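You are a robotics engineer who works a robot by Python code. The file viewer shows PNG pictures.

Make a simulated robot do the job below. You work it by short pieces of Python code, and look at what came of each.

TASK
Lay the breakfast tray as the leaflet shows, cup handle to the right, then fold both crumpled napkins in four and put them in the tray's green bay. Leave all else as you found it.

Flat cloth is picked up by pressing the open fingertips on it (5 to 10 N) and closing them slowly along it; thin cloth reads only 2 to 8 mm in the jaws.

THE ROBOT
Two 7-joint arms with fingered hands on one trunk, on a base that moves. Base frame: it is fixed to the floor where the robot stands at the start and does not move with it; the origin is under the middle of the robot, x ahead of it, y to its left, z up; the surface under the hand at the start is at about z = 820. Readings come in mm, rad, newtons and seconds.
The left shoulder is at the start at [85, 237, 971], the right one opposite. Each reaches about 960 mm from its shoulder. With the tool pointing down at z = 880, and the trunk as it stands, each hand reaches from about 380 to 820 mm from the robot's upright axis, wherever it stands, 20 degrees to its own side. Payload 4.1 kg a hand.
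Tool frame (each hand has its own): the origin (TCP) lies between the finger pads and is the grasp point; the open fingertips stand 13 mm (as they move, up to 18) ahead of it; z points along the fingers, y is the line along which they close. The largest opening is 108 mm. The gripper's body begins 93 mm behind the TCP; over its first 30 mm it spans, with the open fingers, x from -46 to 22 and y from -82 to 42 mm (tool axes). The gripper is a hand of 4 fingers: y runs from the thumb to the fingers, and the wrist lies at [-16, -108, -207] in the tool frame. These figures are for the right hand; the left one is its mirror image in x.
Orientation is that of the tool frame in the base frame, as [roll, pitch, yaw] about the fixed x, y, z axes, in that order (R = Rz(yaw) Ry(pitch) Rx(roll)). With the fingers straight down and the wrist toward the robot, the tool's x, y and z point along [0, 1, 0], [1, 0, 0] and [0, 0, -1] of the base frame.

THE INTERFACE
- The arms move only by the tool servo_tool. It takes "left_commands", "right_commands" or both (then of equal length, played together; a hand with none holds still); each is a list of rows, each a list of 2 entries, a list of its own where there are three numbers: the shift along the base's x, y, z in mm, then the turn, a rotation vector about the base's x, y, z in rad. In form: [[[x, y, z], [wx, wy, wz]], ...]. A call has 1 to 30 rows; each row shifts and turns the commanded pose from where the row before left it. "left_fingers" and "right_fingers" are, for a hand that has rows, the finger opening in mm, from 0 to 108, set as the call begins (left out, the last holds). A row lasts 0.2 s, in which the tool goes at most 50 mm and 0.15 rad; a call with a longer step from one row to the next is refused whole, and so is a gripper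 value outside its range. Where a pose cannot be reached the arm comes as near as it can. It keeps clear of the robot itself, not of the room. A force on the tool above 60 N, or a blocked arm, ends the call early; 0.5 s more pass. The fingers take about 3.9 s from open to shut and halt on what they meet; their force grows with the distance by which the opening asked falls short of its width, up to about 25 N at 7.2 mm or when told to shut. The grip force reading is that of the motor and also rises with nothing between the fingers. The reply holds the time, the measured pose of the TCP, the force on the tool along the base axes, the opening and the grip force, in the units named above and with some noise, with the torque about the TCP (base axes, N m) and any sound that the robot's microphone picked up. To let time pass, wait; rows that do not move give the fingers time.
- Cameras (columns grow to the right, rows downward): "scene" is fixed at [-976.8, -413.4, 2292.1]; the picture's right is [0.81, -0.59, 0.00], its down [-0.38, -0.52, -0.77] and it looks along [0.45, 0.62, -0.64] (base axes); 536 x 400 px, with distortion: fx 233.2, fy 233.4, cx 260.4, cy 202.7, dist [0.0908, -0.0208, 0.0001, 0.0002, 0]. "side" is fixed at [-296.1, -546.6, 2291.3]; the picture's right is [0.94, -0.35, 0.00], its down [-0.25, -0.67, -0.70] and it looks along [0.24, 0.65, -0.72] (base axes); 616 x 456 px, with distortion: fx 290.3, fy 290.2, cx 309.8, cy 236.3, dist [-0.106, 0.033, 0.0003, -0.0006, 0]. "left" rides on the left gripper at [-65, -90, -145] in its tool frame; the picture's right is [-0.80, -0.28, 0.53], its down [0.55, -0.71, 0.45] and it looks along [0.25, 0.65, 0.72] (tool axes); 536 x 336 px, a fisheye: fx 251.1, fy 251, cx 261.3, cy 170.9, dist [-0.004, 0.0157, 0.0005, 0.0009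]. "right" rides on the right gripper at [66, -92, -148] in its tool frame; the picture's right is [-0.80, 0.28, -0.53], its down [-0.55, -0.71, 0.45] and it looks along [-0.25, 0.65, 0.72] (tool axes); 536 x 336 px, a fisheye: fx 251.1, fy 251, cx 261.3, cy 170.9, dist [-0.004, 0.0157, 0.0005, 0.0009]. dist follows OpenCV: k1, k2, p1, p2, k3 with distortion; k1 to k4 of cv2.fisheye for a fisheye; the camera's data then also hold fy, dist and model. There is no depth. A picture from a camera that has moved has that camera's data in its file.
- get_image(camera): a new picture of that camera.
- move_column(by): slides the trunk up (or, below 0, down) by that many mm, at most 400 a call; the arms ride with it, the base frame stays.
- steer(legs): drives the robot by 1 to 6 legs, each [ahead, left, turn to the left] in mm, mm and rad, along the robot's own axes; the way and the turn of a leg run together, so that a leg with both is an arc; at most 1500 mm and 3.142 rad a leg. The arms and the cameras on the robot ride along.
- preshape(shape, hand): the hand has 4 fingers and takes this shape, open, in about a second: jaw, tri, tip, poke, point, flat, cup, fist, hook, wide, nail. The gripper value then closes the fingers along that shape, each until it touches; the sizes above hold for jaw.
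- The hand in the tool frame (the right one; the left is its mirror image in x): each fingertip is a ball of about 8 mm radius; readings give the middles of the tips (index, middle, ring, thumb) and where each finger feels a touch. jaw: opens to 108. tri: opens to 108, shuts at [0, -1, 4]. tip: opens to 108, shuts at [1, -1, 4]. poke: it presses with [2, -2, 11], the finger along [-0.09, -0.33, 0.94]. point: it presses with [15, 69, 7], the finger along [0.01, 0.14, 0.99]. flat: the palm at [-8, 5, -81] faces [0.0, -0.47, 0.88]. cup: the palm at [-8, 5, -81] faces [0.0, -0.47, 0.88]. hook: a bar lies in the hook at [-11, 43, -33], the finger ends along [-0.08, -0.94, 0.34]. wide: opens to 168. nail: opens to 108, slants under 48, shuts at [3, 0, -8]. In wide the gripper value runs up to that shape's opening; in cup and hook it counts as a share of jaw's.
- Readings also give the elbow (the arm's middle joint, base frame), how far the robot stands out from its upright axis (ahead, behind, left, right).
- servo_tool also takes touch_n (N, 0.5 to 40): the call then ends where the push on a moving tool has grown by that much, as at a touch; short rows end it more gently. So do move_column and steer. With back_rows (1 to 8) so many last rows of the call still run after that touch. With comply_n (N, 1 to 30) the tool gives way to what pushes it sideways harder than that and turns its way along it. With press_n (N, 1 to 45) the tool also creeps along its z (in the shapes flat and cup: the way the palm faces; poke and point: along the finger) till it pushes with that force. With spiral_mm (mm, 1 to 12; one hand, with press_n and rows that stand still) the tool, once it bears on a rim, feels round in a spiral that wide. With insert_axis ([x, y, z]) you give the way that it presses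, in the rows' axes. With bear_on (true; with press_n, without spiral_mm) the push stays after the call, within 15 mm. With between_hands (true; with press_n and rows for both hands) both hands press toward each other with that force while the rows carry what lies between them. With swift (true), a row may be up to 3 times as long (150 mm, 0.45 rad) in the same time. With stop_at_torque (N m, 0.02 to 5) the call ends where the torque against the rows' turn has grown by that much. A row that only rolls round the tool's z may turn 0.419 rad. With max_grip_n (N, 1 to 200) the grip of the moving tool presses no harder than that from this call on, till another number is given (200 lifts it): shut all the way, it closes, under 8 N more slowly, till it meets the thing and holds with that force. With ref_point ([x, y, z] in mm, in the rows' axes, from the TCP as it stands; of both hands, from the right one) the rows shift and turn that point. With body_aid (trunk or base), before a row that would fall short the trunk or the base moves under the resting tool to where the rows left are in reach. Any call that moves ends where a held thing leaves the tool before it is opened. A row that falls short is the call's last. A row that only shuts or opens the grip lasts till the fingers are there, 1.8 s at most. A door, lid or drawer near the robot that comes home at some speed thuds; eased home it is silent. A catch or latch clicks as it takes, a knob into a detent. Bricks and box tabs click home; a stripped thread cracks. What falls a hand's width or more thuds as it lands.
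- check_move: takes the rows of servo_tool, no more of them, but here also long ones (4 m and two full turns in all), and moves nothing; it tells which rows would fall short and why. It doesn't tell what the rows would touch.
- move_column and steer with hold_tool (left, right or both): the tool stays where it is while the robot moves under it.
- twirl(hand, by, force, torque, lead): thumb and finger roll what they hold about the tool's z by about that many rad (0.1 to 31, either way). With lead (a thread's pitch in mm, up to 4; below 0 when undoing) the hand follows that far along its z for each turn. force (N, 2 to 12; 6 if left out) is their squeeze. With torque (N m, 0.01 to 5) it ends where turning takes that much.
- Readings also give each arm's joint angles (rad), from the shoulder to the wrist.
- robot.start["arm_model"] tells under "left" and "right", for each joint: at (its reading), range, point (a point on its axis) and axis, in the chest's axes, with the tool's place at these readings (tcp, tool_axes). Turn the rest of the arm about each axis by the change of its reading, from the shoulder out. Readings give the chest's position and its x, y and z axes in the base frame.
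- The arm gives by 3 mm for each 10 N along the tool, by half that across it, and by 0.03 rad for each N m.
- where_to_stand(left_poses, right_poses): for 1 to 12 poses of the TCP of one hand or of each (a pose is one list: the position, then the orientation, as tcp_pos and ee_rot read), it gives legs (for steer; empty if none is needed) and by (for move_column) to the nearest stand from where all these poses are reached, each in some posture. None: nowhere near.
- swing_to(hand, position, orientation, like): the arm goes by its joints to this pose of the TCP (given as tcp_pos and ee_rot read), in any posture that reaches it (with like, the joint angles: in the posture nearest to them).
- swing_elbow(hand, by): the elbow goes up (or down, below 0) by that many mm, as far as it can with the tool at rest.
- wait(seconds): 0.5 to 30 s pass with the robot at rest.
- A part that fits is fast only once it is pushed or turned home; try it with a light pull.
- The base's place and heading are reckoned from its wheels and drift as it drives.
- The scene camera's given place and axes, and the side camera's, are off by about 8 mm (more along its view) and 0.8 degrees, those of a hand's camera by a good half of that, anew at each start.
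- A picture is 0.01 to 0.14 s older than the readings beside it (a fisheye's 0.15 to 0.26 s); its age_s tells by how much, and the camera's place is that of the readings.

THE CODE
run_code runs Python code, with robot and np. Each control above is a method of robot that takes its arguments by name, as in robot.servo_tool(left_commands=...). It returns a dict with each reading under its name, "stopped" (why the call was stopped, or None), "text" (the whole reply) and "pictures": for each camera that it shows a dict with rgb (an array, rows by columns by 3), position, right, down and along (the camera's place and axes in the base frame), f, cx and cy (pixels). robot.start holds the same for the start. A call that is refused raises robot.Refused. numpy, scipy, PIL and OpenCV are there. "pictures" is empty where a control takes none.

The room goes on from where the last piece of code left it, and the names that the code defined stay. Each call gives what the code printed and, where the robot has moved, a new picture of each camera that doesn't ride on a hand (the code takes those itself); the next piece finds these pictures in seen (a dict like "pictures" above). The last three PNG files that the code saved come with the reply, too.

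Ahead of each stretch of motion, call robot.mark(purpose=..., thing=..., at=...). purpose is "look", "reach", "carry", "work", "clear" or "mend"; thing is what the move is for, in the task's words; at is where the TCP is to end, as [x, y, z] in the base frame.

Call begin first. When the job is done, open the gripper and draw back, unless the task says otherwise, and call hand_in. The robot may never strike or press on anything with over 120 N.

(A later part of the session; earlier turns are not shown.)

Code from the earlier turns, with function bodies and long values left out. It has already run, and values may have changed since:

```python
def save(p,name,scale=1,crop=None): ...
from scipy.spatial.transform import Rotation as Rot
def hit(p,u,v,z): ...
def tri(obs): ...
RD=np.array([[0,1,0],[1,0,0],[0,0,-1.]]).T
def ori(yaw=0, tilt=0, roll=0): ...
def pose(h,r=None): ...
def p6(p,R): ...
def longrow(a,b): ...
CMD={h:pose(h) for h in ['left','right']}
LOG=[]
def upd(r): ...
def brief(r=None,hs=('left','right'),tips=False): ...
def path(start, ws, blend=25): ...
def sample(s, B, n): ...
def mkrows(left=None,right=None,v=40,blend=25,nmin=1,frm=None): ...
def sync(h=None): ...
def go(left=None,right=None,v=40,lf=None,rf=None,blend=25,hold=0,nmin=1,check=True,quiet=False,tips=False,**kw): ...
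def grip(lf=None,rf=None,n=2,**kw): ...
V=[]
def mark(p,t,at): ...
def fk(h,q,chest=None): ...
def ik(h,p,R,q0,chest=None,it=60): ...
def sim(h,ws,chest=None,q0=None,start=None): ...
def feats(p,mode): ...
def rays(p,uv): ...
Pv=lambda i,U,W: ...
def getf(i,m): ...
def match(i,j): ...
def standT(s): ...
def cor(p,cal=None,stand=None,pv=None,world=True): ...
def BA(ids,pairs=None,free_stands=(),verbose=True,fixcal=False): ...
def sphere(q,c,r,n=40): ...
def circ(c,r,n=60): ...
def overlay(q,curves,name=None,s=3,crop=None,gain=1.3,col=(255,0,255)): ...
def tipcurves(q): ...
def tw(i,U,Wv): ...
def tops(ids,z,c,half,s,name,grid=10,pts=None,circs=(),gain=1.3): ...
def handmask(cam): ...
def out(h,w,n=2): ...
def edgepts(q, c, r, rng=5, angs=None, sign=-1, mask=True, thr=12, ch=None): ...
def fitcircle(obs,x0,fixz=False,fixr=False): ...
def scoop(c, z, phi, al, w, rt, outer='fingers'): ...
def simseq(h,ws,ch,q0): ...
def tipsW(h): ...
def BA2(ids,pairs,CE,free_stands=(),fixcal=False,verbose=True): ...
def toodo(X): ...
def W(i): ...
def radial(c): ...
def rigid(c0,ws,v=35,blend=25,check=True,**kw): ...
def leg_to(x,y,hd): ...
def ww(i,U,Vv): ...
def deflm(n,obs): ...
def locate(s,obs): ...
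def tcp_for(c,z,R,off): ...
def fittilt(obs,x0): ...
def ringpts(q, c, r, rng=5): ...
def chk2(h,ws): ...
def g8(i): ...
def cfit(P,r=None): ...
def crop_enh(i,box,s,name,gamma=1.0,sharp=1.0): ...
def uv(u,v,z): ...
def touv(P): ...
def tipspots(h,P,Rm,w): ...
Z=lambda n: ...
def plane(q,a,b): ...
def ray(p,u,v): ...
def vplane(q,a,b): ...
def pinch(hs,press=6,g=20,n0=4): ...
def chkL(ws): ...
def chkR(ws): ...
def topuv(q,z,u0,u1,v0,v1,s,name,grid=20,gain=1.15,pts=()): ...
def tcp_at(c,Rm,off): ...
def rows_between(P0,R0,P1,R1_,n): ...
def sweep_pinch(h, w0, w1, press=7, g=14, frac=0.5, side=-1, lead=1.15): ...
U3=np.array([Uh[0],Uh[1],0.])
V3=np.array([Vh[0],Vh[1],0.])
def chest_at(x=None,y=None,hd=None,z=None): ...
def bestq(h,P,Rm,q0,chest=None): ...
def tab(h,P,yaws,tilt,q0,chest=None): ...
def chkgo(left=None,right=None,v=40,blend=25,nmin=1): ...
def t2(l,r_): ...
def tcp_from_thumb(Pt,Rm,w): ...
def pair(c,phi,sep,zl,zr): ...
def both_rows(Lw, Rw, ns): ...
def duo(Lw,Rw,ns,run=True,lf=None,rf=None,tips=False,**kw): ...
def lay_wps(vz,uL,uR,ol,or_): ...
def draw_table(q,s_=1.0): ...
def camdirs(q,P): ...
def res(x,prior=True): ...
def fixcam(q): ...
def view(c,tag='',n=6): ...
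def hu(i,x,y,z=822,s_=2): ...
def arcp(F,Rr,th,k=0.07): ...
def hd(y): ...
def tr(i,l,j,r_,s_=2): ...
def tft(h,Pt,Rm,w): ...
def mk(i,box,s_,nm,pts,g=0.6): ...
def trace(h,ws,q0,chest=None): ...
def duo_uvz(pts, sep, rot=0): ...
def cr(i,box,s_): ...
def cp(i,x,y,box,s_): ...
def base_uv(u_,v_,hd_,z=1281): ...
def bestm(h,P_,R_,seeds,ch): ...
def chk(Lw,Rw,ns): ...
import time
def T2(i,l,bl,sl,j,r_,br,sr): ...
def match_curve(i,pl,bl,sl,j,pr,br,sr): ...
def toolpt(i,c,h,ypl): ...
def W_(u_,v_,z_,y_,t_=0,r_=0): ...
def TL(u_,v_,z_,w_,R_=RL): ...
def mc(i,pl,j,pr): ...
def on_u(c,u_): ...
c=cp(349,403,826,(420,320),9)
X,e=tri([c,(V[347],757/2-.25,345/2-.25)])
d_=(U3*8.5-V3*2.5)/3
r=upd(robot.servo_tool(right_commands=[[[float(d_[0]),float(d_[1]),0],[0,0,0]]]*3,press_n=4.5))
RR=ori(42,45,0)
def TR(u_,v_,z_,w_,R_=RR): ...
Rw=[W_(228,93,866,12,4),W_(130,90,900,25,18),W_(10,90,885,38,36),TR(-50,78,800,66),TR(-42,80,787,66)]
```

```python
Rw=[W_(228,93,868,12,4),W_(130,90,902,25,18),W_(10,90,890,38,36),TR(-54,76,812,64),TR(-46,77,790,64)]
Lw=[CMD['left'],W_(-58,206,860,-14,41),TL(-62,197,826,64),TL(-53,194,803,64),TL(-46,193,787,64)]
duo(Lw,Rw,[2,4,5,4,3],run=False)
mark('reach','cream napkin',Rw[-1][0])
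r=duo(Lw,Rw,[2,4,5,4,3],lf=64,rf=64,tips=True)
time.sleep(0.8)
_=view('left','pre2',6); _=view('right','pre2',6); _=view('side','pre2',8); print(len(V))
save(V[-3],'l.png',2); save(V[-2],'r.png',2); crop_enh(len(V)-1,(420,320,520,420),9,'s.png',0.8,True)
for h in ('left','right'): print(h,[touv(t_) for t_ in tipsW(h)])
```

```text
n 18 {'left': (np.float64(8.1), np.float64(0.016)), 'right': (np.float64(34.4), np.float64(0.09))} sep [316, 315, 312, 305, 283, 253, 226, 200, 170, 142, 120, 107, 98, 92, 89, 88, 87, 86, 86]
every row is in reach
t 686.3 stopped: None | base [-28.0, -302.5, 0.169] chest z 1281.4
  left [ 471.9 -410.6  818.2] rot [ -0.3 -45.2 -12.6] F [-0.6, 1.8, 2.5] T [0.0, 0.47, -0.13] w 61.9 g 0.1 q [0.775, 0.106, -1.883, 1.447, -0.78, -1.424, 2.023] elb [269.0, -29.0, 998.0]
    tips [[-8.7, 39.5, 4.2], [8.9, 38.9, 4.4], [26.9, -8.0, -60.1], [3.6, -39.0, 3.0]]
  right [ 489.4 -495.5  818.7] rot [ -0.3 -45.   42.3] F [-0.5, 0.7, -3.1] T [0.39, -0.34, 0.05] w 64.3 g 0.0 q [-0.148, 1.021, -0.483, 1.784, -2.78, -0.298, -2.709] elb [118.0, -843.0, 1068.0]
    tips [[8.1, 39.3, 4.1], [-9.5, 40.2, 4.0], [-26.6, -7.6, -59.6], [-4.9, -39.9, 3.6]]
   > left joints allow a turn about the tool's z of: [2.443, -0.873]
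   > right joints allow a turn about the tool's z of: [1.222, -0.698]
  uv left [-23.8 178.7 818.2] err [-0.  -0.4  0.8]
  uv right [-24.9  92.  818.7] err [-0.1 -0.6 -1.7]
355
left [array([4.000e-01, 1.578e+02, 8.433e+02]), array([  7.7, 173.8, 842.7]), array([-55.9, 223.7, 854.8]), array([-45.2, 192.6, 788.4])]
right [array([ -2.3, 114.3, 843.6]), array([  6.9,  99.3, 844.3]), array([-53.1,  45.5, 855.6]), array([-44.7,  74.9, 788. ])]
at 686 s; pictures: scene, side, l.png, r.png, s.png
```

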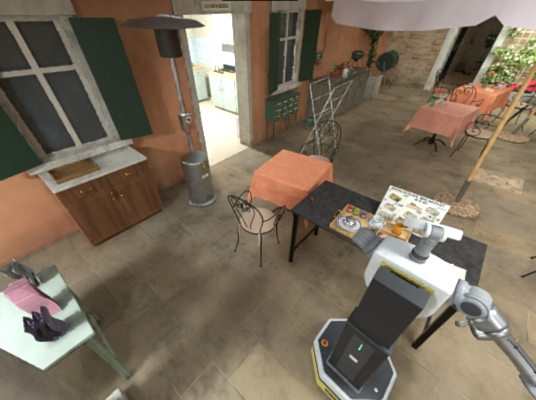

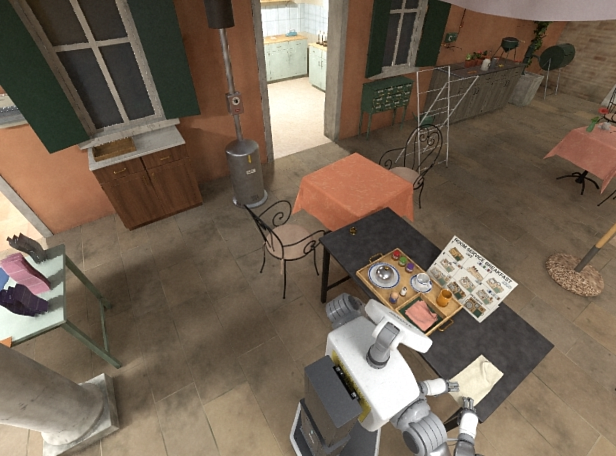

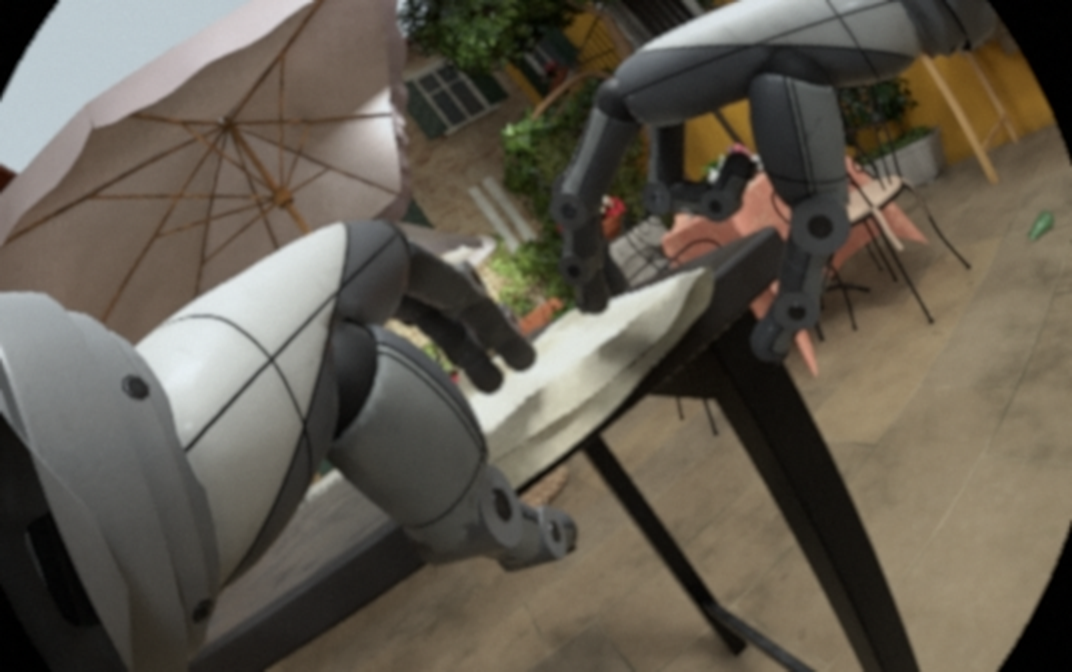

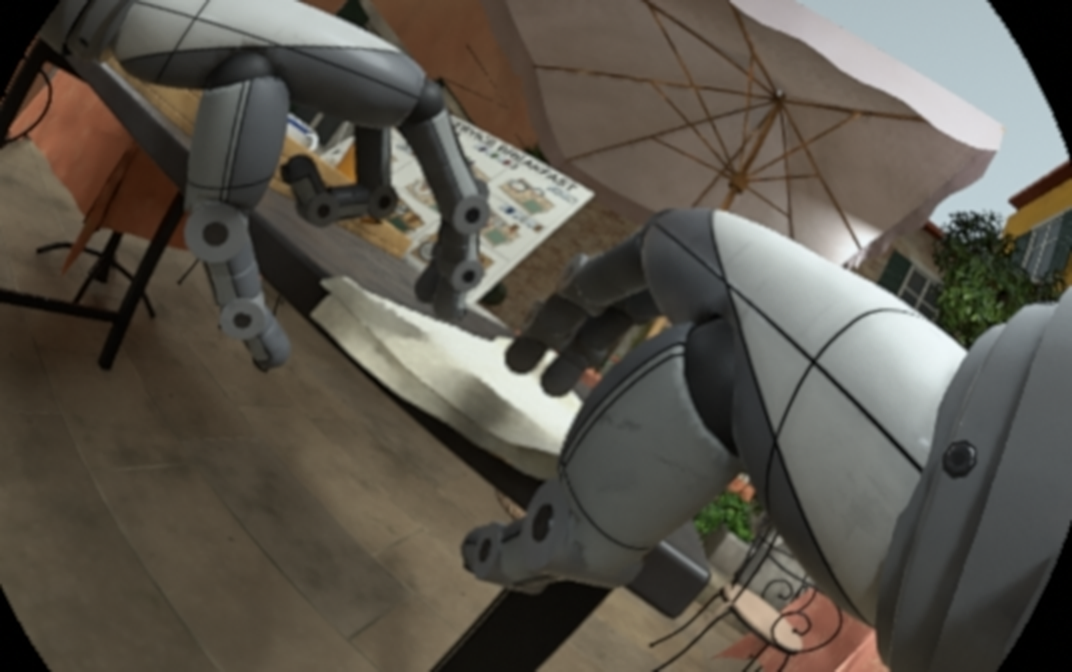

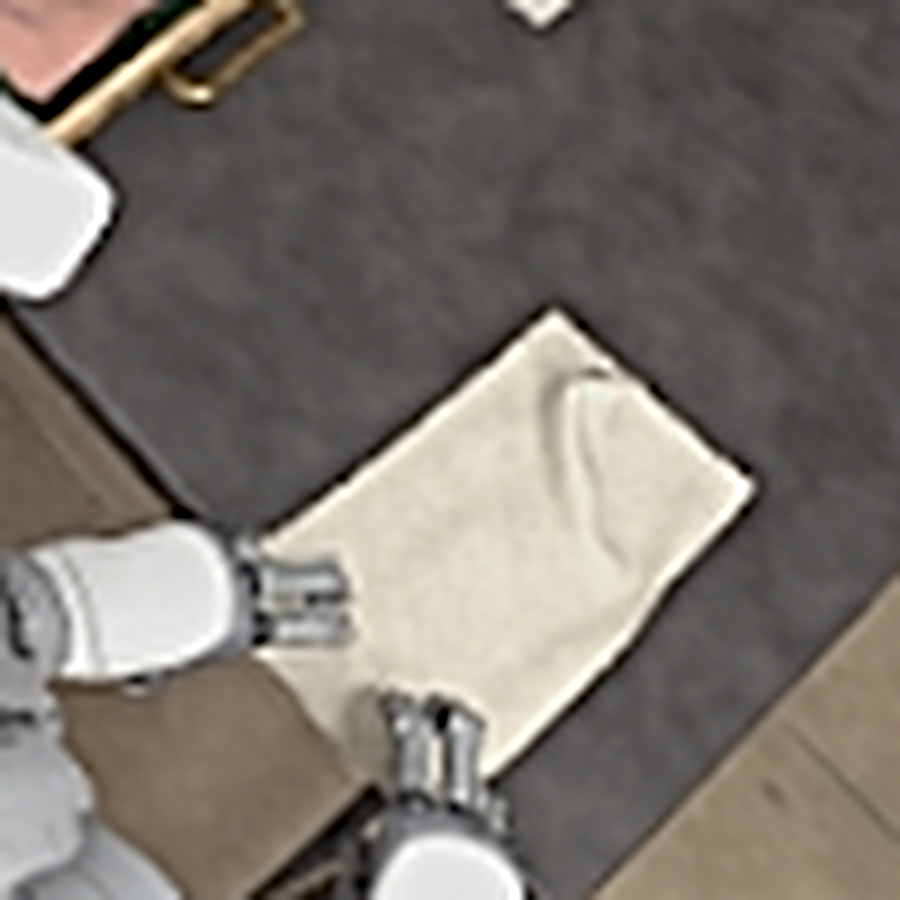

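```python
crop_enh(353,(130,120,310,270),6,'r.png',0.8,1.2)
crop_enh(352,(220,110,400,280),6,'l.png',0.8,1.2)
X,e=tri([cp(350,375,667,(230,140),6),(V[353],310/2-.25,316/2-.25)]); print('lower corner',touv(X),e)
X,e=tri([cp(350,848,72,(230,140),6),(V[352],709/2-.25,270/2-.25)]); print('crease',touv(X),e)
for nm,(x_,y_) in [('top corner',(320,282))]:
    print(nm,[on_u((V[353],x_/2-.25,y_/2-.25),u_) for u_ in (-10,-15,-20,-25)])
print('crease',[on_u((V[352],711/2-.25,278/2-.25),u_) for u_ in (-10,-15,-20,-25,-30)])
```

```text
lower corner [-17.6 205.8 800.8] [array([0.5, 0.9]), array([ 0.9, -0.7])]
crease [-23.7  68.9 824.4] [array([-0.8,  0.9]), array([ 0.9, -1.1])]
top corner [array([-10. , 218.2, 813.4]), array([-15. , 214.2, 814.5]), array([-20. , 210.2, 815.7]), array([-25. , 206.2, 816.9])]
crease [array([-10.,  63., 818.]), array([-15. ,  66.2, 819. ]), array([-20. ,  69.5, 820. ]), array([-25. ,  72.7, 821. ]), array([-30. ,  76. , 821.9])]
at 686 s; pictures: r.png, l.png
```

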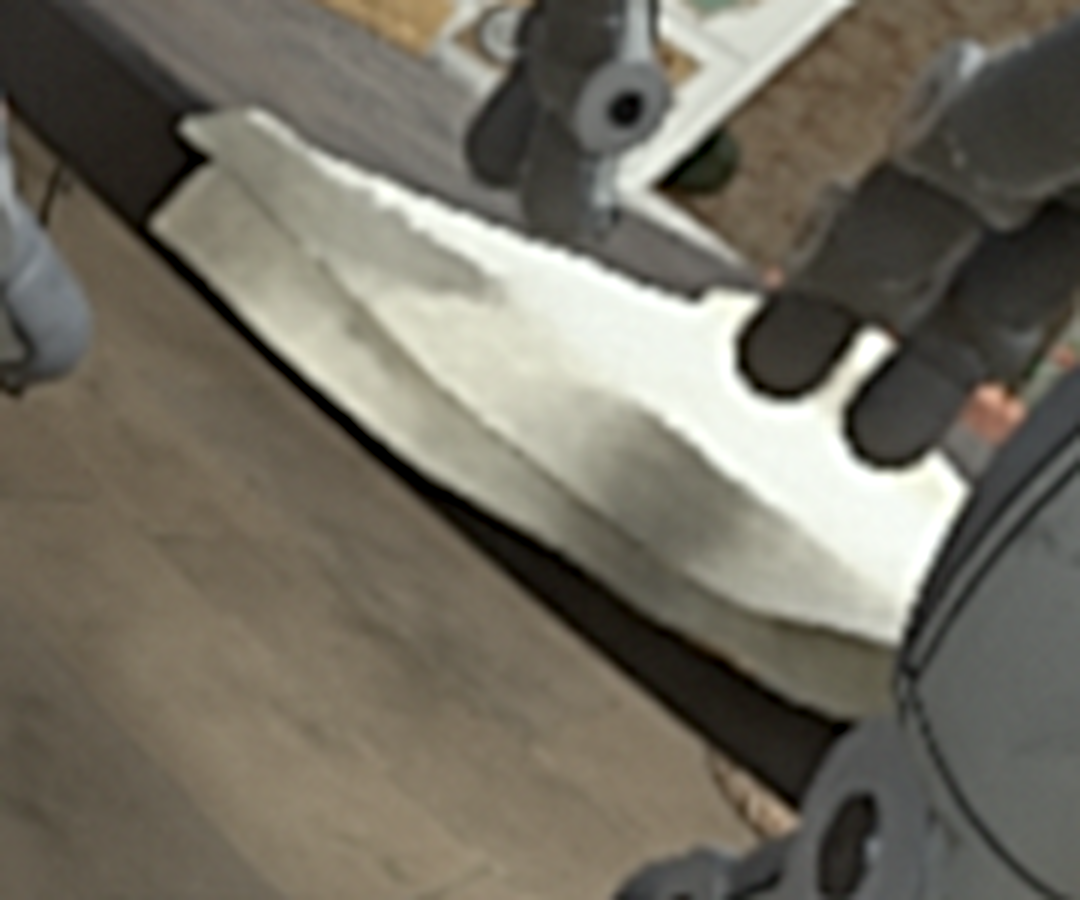

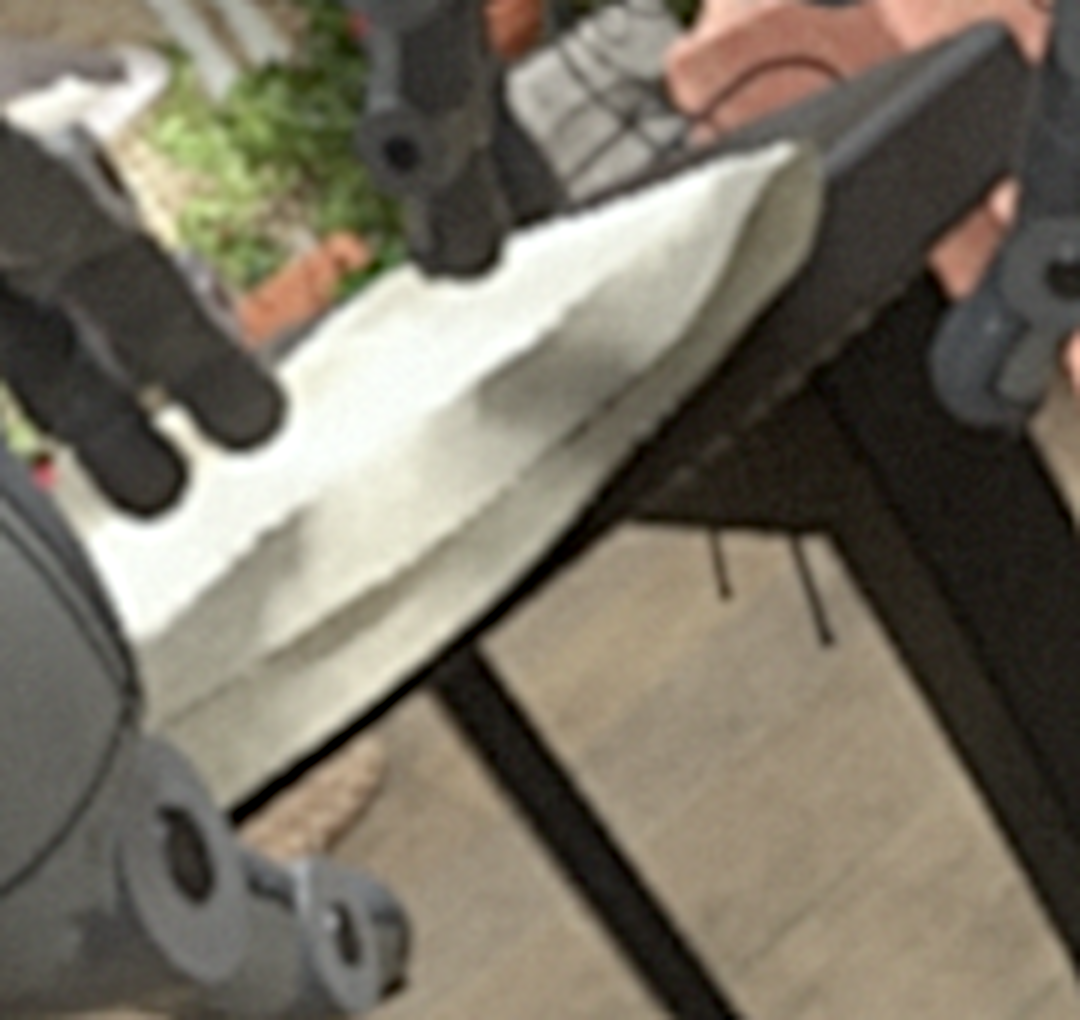

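```python
mark('reach','cream napkin',uv(-10,138,832))
Lw=[TL(-28,193,786,64),TL(-11.5,193,787,64)]
Rw=[TR(-28,82,792,64),TR(-12,85,795,64)]
r=duo(Lw,Rw,[2,3])
Lw=[TL(-11.5,193,807,44),TL(-11,193,823,22)]
Rw=[TR(-12,85,810,44),TR(-11.5,85,825,22)]
r=duo(Lw,Rw,[4,4],lf=22,rf=22,tips=True)
time.sleep(0.7)
_=view('left','raised2',6); _=view('right','raised2',6); print(len(V))
crop_enh(len(V)-2,(190,80,440,300),4,'l.png',0.8,1.0); crop_enh(len(V)-1,(100,80,350,300),4,'r.png',0.8,1.0)
for h in ('left','right'): print(h,[touv(t_) for t_ in tipsW(h)])
```

```text
t 687.7 stopped: None | base [-28.0, -302.5, 0.169] chest z 1281.0
  left [ 505.9 -402.9  818.4] rot [ -0.3 -45.2 -12.6] F [-1.3, 2.5, 2.9] T [0.13, 0.47, -0.12] w 61.9 g 0.1 q [0.817, 0.12, -1.862, 1.4, -0.754, -1.36, 2.059] elb [282.0, -25.0, 1010.0]
  right [ 521.  -480.6  823.8] rot [ -0.3 -44.9  42.4] F [-1.0, 1.1, -2.6] T [0.3, -0.55, -0.01] w 64.3 g 0.0 q [-0.054, 1.005, -0.517, 1.754, -2.78, -0.253, -2.683] elb [146.0, -834.0, 1062.0]
   > left joints allow a turn about the tool's z of: [2.793, -0.873]
   > right joints allow a turn about the tool's z of: [1.222, -0.873]
  uv left [ 11.1 178.9 818.4] err [ 0.3 -0.1  1. ]
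  uv right [  9.1  99.8 823.8] err [ 0.  -0.8 -1.6]
t 689.8 stopped: None | base [-27.9, -302.5, 0.169] chest z 1281.0
  left [ 489.8 -397.3  836.3] rot [ -0.3 -45.1 -12.6] F [0.1, 2.5, 2.7] T [0.19, 0.59, -0.15] w 22.8 g 0.1 q [0.808, 0.152, -1.85, 1.501, -0.759, -1.405, 2.0] elb [280.0, -13.0, 1009.0]
    tips [[-8.4, 14.5, 4.8], [8.9, 16.4, 3.1], [26.9, -8.4, -61.2], [0.2, -16.8, 2.5]]
  right [ 509.8 -493.2  836.6] rot [ -0.4 -44.9  42.3] F [-1.5, 1.1, -3.6] T [0.53, -0.61, -0.05] w 21.1 g 0.1 q [-0.101, 1.047, -0.485, 1.799, -2.759, -0.258, -2.683] elb [134.0, -846.0, 1076.0]
    tips [[9.3, 18.5, 3.8], [-9.5, 17.7, 2.7], [-26.9, -7.1, -60.1], [0.2, -16.9, 3.2]]
   > left joints allow a turn about the tool's z of: [2.618, -1.047]
   > right joints allow a turn about the tool's z of: [1.396, -0.873]
  uv left [ -3.4 187.8 836.3] err [ 0.2 -0.2  0.2]
  uv right [ -4.5  89.9 836.6] err [ 0.1 -0.6 -1.5]
357
left [array([  5.3, 174.4, 843.2]), array([ 12.8, 190. , 845.7]), array([-36.5, 233.3, 873.4]), array([-12.5, 192.2, 822.6])]
right [array([  4.6, 105.8, 846.9]), array([ 12.7,  88.8, 847.2]), array([-32.6,  43.2, 874.3]), array([-13. ,  85.2, 822.4])]
at 690 s; pictures: scene, side, l.png, r.png
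```

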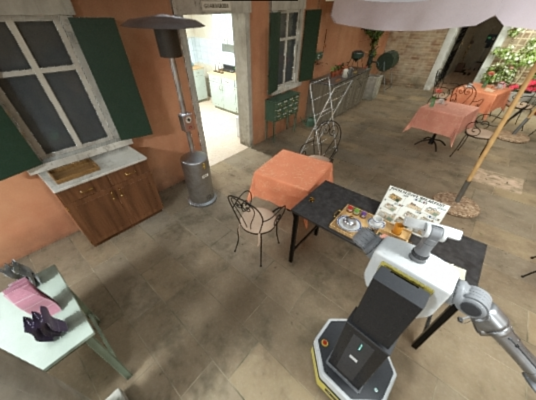

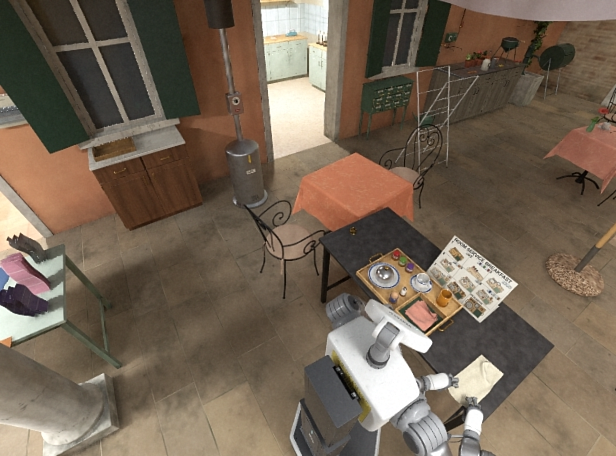

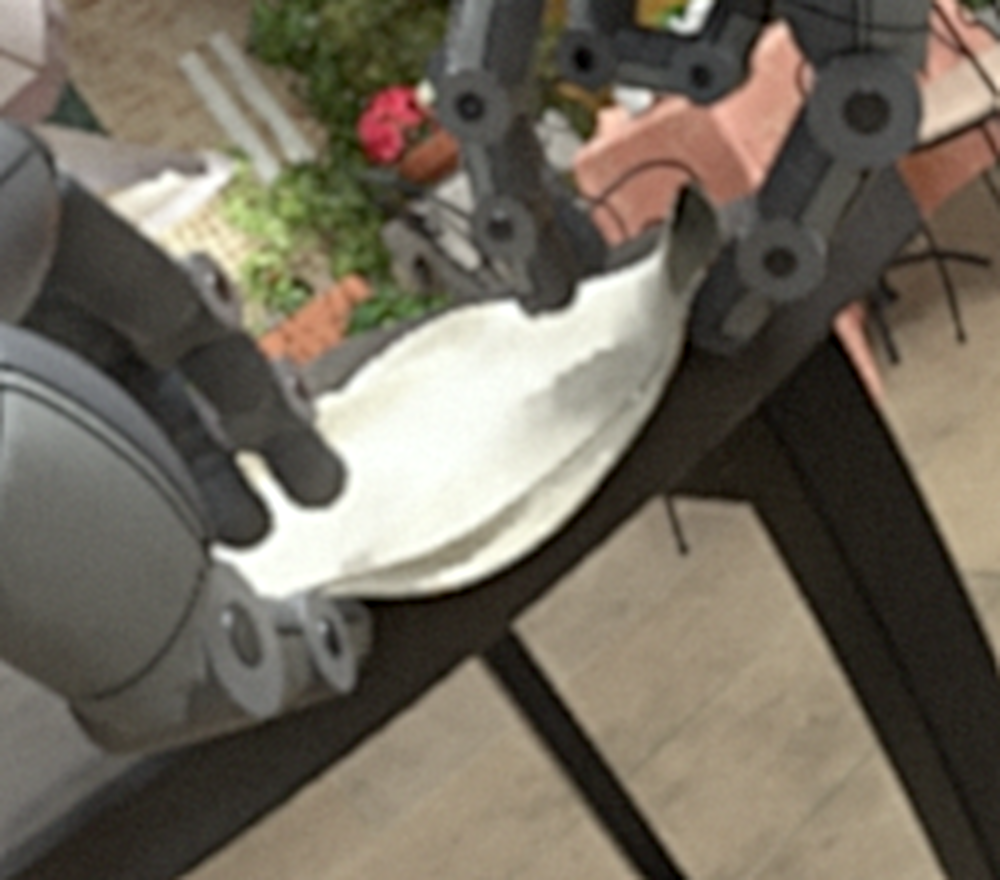

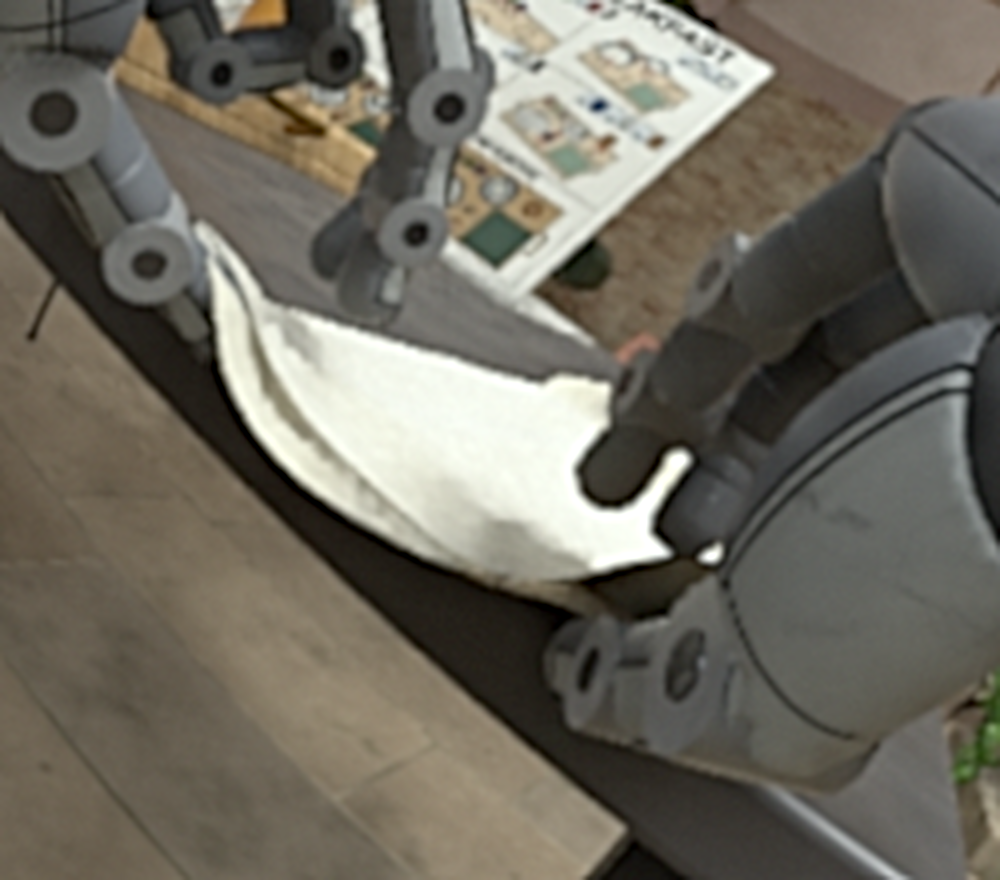

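```python
Lw=[TL(-10.5,193,828,0)]*2; Rw=[TR(-10.5,85.5,830,0)]*2
mark('reach','cream napkin',Rw[-1][0])
r=duo(Lw,Rw,[5,3],lf=0,rf=0,tips=True,max_grip_n=14)
time.sleep(0.7)
_=view('left','closed2',6); _=view('right','closed2',6); print(len(V))
crop_enh(len(V)-2,(190,80,440,300),4,'l.png',0.8,1.0); crop_enh(len(V)-1,(100,80,350,300),4,'r.png',0.8,1.0)
for h in ('left','right'): print(h,[touv(t_) for t_ in tipsW(h)])
```

```text
t 692.1 stopped: None | base [-27.9, -302.5, 0.169] chest z 1280.9
  left [ 482.5 -394.8  833.9] rot [ -0.3 -45.2 -12.6] F [0.8, 2.3, 3.1] T [0.14, 0.62, -0.34] w 0.0 g 14.3 q [0.808, 0.155, -1.869, 1.515, -0.761, -1.424, 2.009] elb [280.0, -11.0, 1009.0]
    tips [[-11.0, 4.1, 4.2], [7.7, 5.3, 5.0], [27.4, -7.1, -64.4], [-0.7, -10.1, 5.1]]
  right [ 505.9 -498.4  834. ] rot [ -0.4 -44.9  42.3] F [-1.1, 0.7, -3.7] T [0.57, -0.59, 0.07] w 0.0 g 14.4 q [-0.113, 1.052, -0.482, 1.794, -2.761, -0.276, -2.683] elb [131.0, -847.0, 1078.0]
    tips [[10.1, 4.2, 4.5], [-13.6, -0.8, 4.4], [-26.8, -6.6, -66.4], [1.0, -8.2, 4.2]]
   > left_mean force: [0.96, 2.3, 3.04]
   > right_mean force: [-1.15, 0.61, -3.44]
   > left joints allow a turn about the tool's z of: [2.618, -1.047]
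   > right joints allow a turn about the tool's z of: [1.396, -0.873]
  uv left [-10.  191.8 833.9] err [-0.3 -0.8  0.6]
  uv right [ -9.4  85.6 834. ] err [ 0.2 -0.4 -1.3]
359
left [array([ -9.4, 179.4, 833.9]), array([-2.000e-01,  1.957e+02,  8.341e+02]), array([-44.2, 238.4, 874.1]), array([-13.5, 192.7, 823.1])]
right [array([ -9.1,  97.4, 833.7]), array([-5.000e-01,  7.500e+01,  8.304e+02]), array([-41.1,  37. , 876.5]), array([-12.4,  85. , 825.2])]
at 692 s; pictures: scene, side, l.png, r.png
```

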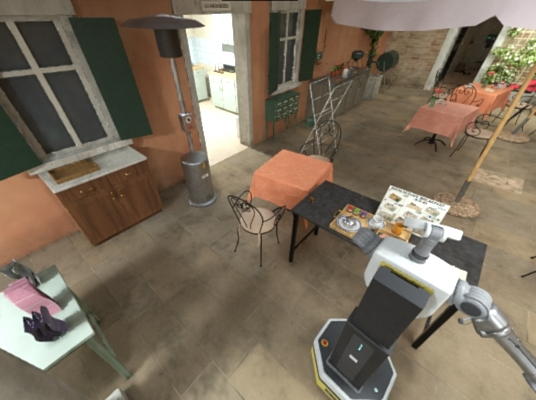

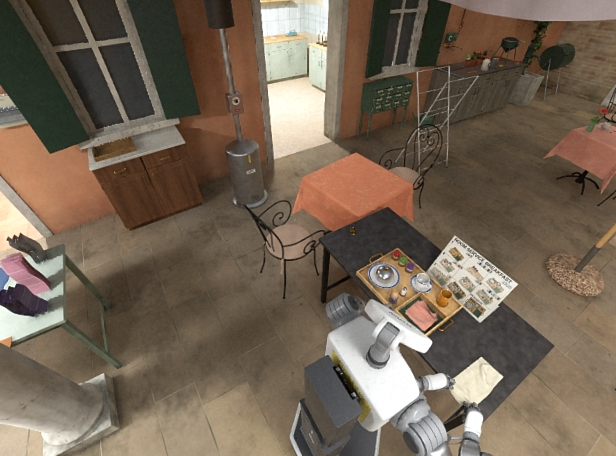

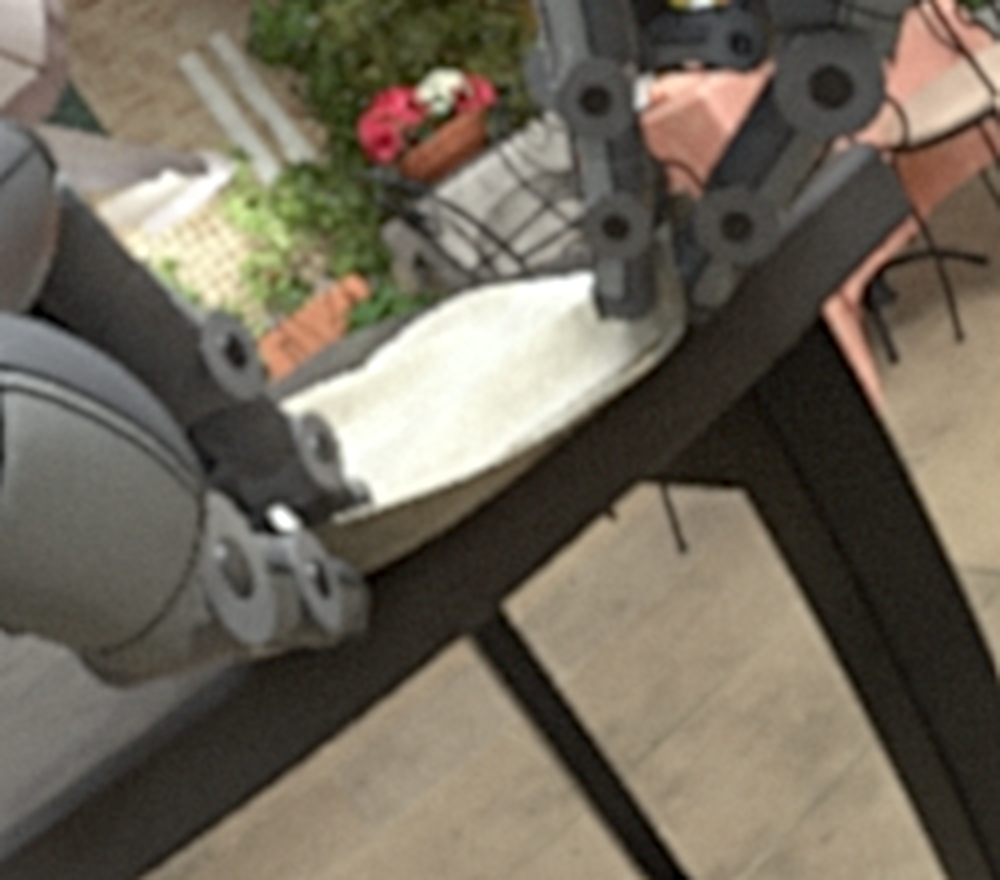

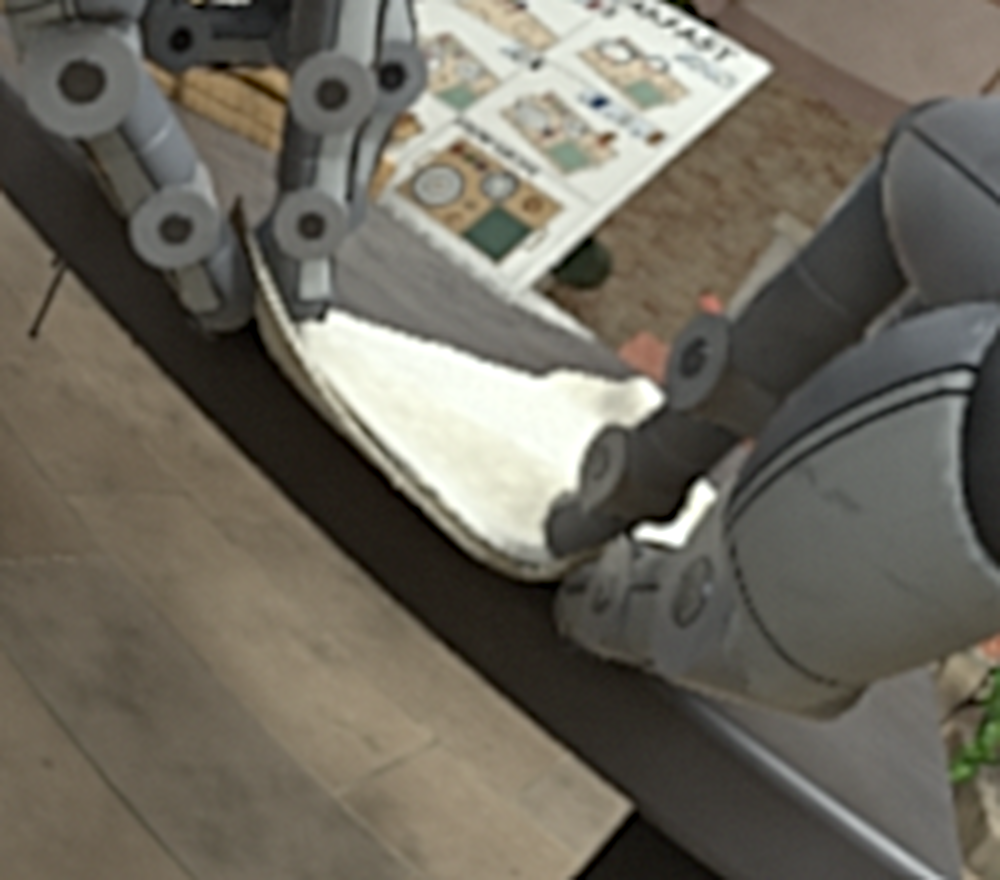

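```python
for k,e in enumerate(LOG):
    try:
        t_=e['time']
        if 440<t_<560:
            s='%d t%.0f base %s '%(k,t_,np.round(touv([*e['robot x, y, heading'][:2],0])[:2]))
            for h in ('left','right'):
                p_=np.array(e[h+'_tcp_pos']); R_=Rot.from_euler('xyz',e[h+'_ee_rot']).as_matrix()
                s+=' | %s %s w%.0f'%(np.round(touv(p_)),np.round(np.degrees(Rot.from_matrix(R_@RD.T).as_euler('xyz'))),e[h+'_width'])
            print(s, e['right_joint angles'])
    except Exception as ex: pass
```

```text
178 t442 base [-402.  390.]  | [-14. 227. 884.] [ -0. -28. -13.] w56 | [-13.  96. 881.] [ -1. -28.  38.] w54 [-0.353, 1.187, -0.267, 2.262, -2.8, 0.269, -2.552]
179 t445 base [-402.  390.]  | [ 15. 206. 822.] [ -0. -28. -13.] w61 | [ 22. 128. 818.] [  0. -28.  38.] w80 [-0.195, 1.011, -0.438, 2.08, -2.808, 0.262, -2.672]
180 t447 base [-402.  390.]  | [ -2. 216. 829.] [ -0. -28. -13.] w21 | [ -2. 113. 830.] [  0. -28.  38.] w15 [-0.281, 1.059, -0.382, 2.131, -2.805, 0.23, -2.66]
181 t448 base [-402.  390.]  | [ -2. 216. 829.] [ -0. -28. -13.] w23 | [ -2. 113. 830.] [  0. -28.  38.] w23 [-0.281, 1.059, -0.382, 2.131, -2.805, 0.23, -2.66]
182 t450 base [-402.  390.]  | [ -2. 216. 834.] [ -0. -28. -13.] w0 | [ -1. 114. 834.] [  0. -28.  38.] w0 [-0.279, 1.063, -0.379, 2.138, -2.801, 0.237, -2.658]
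183 t454 base [-402.  390.]  | [ 215.  302. 1166.] [ -0.  -0. -23.] w0 | [ 216.  199. 1168.] [-0.  0. 36.] w0 [1.11, 0.993, -0.614, 1.792, -1.915, 1.438, -2.7]
184 t457 base [-499.  393.]  | [ 116.  306. 1165.] [ -0.  -0. -23.] w0 | [ 116.  203. 1167.] [-0.  0. 36.] w0 [1.108, 0.993, -0.614, 1.792, -1.915, 1.435, -2.7]
185 t462 base [-499.  393.]  | [  62.  592. 1110.] [ -0.  -0. -23.] w0 | [  61.  488. 1112.] [-0. -0. 36.] w0 [1.349, 0.398, -0.899, 1.74, -2.26, 1.587, -2.189]
186 t466 base [-499.  393.]  | [204. 589. 953.] [  0.  -4. -23.] w0 | [204. 486. 955.] [ 0. -4. 36.] w0 [1.178, 0.3, -0.988, 1.239, -2.433, 1.086, -2.47]
187 t471 base [-499.  393.]  | [ 277.  281. 1101.] [  0.  -0. -38.] w0 | [ 276.  178. 1102.] [-0. -0. 22.] w0 [1.197, 0.792, -0.752, 1.241, -2.096, 1.248, -2.772]
188 t475 base [-499.  393.]  | [  9. 280. 840.] [ -0. -27. -14.] w0 | [  9. 176. 841.] [  0. -27.  42.] w0 [0.171, 1.005, -0.644, 1.988, -2.738, 0.37, -2.606]
189 t479 base [-499.  393.]  | [  9. 281. 840.] [ -0. -27. -14.] w0 | [216. 285. 895.] [-0. -0. 25.] w26 [0.922, 0.565, -0.826, 1.353, -2.449, 1.094, -2.574]
190 t481 base [-499.  393.]  | [  9. 281. 840.] [ -0. -27. -14.] w0 | [205. 303. 843.] [-0. 14. 24.] w26 [0.983, 0.426, -0.867, 1.054, -2.325, 1.169, -2.69]
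191 t483 base [-499.  393.]  | [  8. 281. 840.] [ -0. -27. -14.] w0 | [205. 303. 837.] [-0. 13. 24.] w23 [0.976, 0.424, -0.873, 1.047, -2.328, 1.148, -2.69]
192 t484 base [-499.  393.]  | [  8. 280. 839.] [ -0. -27. -14.] w0 | [204. 303. 838.] [-0. 13. 24.] w25 [0.976, 0.426, -0.873, 1.051, -2.328, 1.15, -2.688]
193 t486 base [-499.  393.]  | [-14. 280. 839.] [  0. -27. -14.] w0 | [204. 304. 838.] [-0. 13. 24.] w25 [0.976, 0.428, -0.871, 1.056, -2.325, 1.154, -2.688]
194 t488 base [-499.  393.]  | [-25. 281. 839.] [  0. -27. -14.] w0 | [202. 303. 837.] [-0. 14. 24.] w24 [0.974, 0.428, -0.874, 1.056, -2.325, 1.154, -2.688]
195 t490 base [-499.  393.]  | [-26. 280. 837.] [  0. -40. -14.] w0 | [202. 303. 838.] [-0. 14. 24.] w26 [0.976, 0.428, -0.874, 1.054, -2.323, 1.154, -2.688]
196 t492 base [-499.  393.]  | [-26. 281. 837.] [  0. -40. -14.] w14 | [204. 304. 839.] [ 0. 13. 24.] w26 [0.976, 0.428, -0.873, 1.056, -2.323, 1.15, -2.688]
197 t494 base [-499.  393.]  | [-26. 281. 837.] [  0. -40. -14.] w0 | [205. 304. 838.] [ 0. 13. 24.] w25 [0.976, 0.426, -0.874, 1.051, -2.325, 1.145, -2.688]
198 t496 base [-499.  393.]  | [-26. 280. 836.] [  0. -40. -14.] w0 | [167. 238. 889.] [-0.  4. 28.] w39 [0.859, 0.705, -0.84, 1.494, -2.335, 1.121, -2.621]
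199 t504 base [-499.  393.]  | [-26. 280. 836.] [  0. -40. -14.] w0 | [-44. 161. 880.] [  0. -28.  46.] w42 [0.087, 1.18, -0.611, 2.157, -2.731, 0.312, -2.546]
200 t511 base [-499.  393.]  | [  2. 281. 843.] [ -0. -28. -14.] w0 | [108. 190. 846.] [ 0.  8. 32.] w42 [0.773, 0.84, -0.915, 1.587, -2.241, 1.04, -2.681]
201 t512 base [-499.  393.]  | [  2. 281. 843.] [ -0. -28. -14.] w0 | [107. 189. 841.] [ 0.  8. 32.] w42 [0.768, 0.838, -0.918, 1.581, -2.246, 1.031, -2.683]
202 t514 base [-499.  393.]  | [  2. 281. 843.] [ -0. -28. -14.] w0 | [139. 190. 837.] [ 0.  8. 32.] w44 [0.805, 0.791, -0.925, 1.447, -2.208, 0.99, -2.761]
203 t517 base [-499.  393.]  | [  2. 281. 843.] [ -0. -28. -14.] w0 | [-26. 160. 872.] [ -0. -45.  48.] w44 [-0.04, 1.049, -0.532, 1.96, -2.766, -0.124, -2.688]
204 t521 base [-499.  393.]  | [  2. 281. 843.] [ -0. -28. -14.] w0 | [  9. 199. 814.] [  0. -45.  48.] w70 [0.08, 0.888, -0.66, 1.758, -2.775, -0.164, -2.763]
205 t524 base [-499.  393.]  | [  2. 281. 843.] [ -0. -28. -14.] w0 | [-14. 186. 833.] [  0. -45.  48.] w10 [0.014, 0.946, -0.614, 1.847, -2.749, -0.154, -2.773]
206 t530 base [-499.  393.]  | [  2. 281. 843.] [ -0. -28. -14.] w0 | [-14. 185. 834.] [  0. -45.  48.] w6 [0.014, 0.948, -0.614, 1.848, -2.749, -0.154, -2.773]
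207 t534 base [-499.  393.]  | [ 194.  329. 1177.] [ -0.  -0. -30.] w0 | [ 195.  226. 1178.] [-0. -0. 30.] w4 [1.234, 0.846, -0.672, 1.525, -2.016, 1.442, -2.705]
208 t543 base [-499.  393.]  | [ 208.  598. 1126.] [  0.   0. -30.] w0 | [ 206.  495. 1128.] [ 0.  0. 30.] w4 [1.44, 0.3, -0.85, 1.196, -2.271, 1.408, -2.449]
209 t549 base [-499.  393.]  | [ 63. 596. 963.] [ -0.  -0. -25.] w0 | [ 64. 492. 965.] [-0. -0. 35.] w3 [1.134, 0.346, -1.045, 1.7, -2.503, 1.419, -2.157]
210 t554 base [-499.  393.]  | [188. 596. 850.] [ -0.   5. -25.] w0 | [188. 492. 853.] [-0.  5. 35.] w2 [1.15, 0.178, -1.1, 0.963, -2.351, 0.991, -2.532]
at 692 s; pictures: none, as the robot has not moved
```

```python
pts=[(8,140,900,38,-15,41),(70,160,1020,22,-21,37),(150,210,1120,8,-27,32),(194,277,1180,0,-30,30)]
Lw,Rw=duo_uvz(pts,105)
duo(Lw,Rw,[4,5,5,6],run=False)
mark('carry','cream napkin',Rw[-1][0])
r=duo(Lw,Rw,[4,5,5,6])
time.sleep(2.0)
_=view('left','hang2',6); _=view('right','hang2',6); _=view('side','hang2',8); print(len(V))
save(V[-3],'l.png',2); save(V[-2],'r.png',2); crop_enh(len(V)-1,(400,270,540,400),7,'s.png',0.8,True)
```

```text
n 20 {'left': (np.float64(32.2), np.float64(0.064)), 'right': (np.float64(32.2), np.float64(0.062))} sep [106, 106, 106, 105, 105, 104, 104, 104, 104, 105, 105, 105, 105, 105, 105, 105, 105, 105, 105, 105, 105]
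every row is in reach
t 696.8 stopped: None | base [-28.0, -302.5, 0.169] chest z 1282.0
  left [ 651.7 -218.7 1182.1] rot [ -0.4  -0.1 -29.9] F [0.9, -2.8, 1.9] T [0.16, 0.02, 0.0] w 0.0 g 13.8 q [1.599, 0.744, -1.285, 1.794, 1.274, -1.07, 0.806] elb [358.0, 127.0, 1362.0]
  right [ 674.9 -318.2 1181.7] rot [ 0.2  0.  30.3] F [-3.5, 3.5, -0.1] T [0.15, -0.37, -0.04] w 0.0 g 14.2 q [1.269, 0.906, -0.754, 1.571, -1.95, 1.395, -2.658] elb [453.0, -674.0, 1284.0]
   > left joints allow a turn about the tool's z of: [1.745, -1.047]
   > right joints allow a turn about the tool's z of: [1.396, -0.175]
  uv left [ 193.   327.5 1182.1] err [-0.5 -2.2  2.1]
  uv right [ 194.3  225.3 1181.7] err [ 0.1  0.9 -0.3]
362
at 697 s; pictures: scene, side, l.png, r.png, s.png
```

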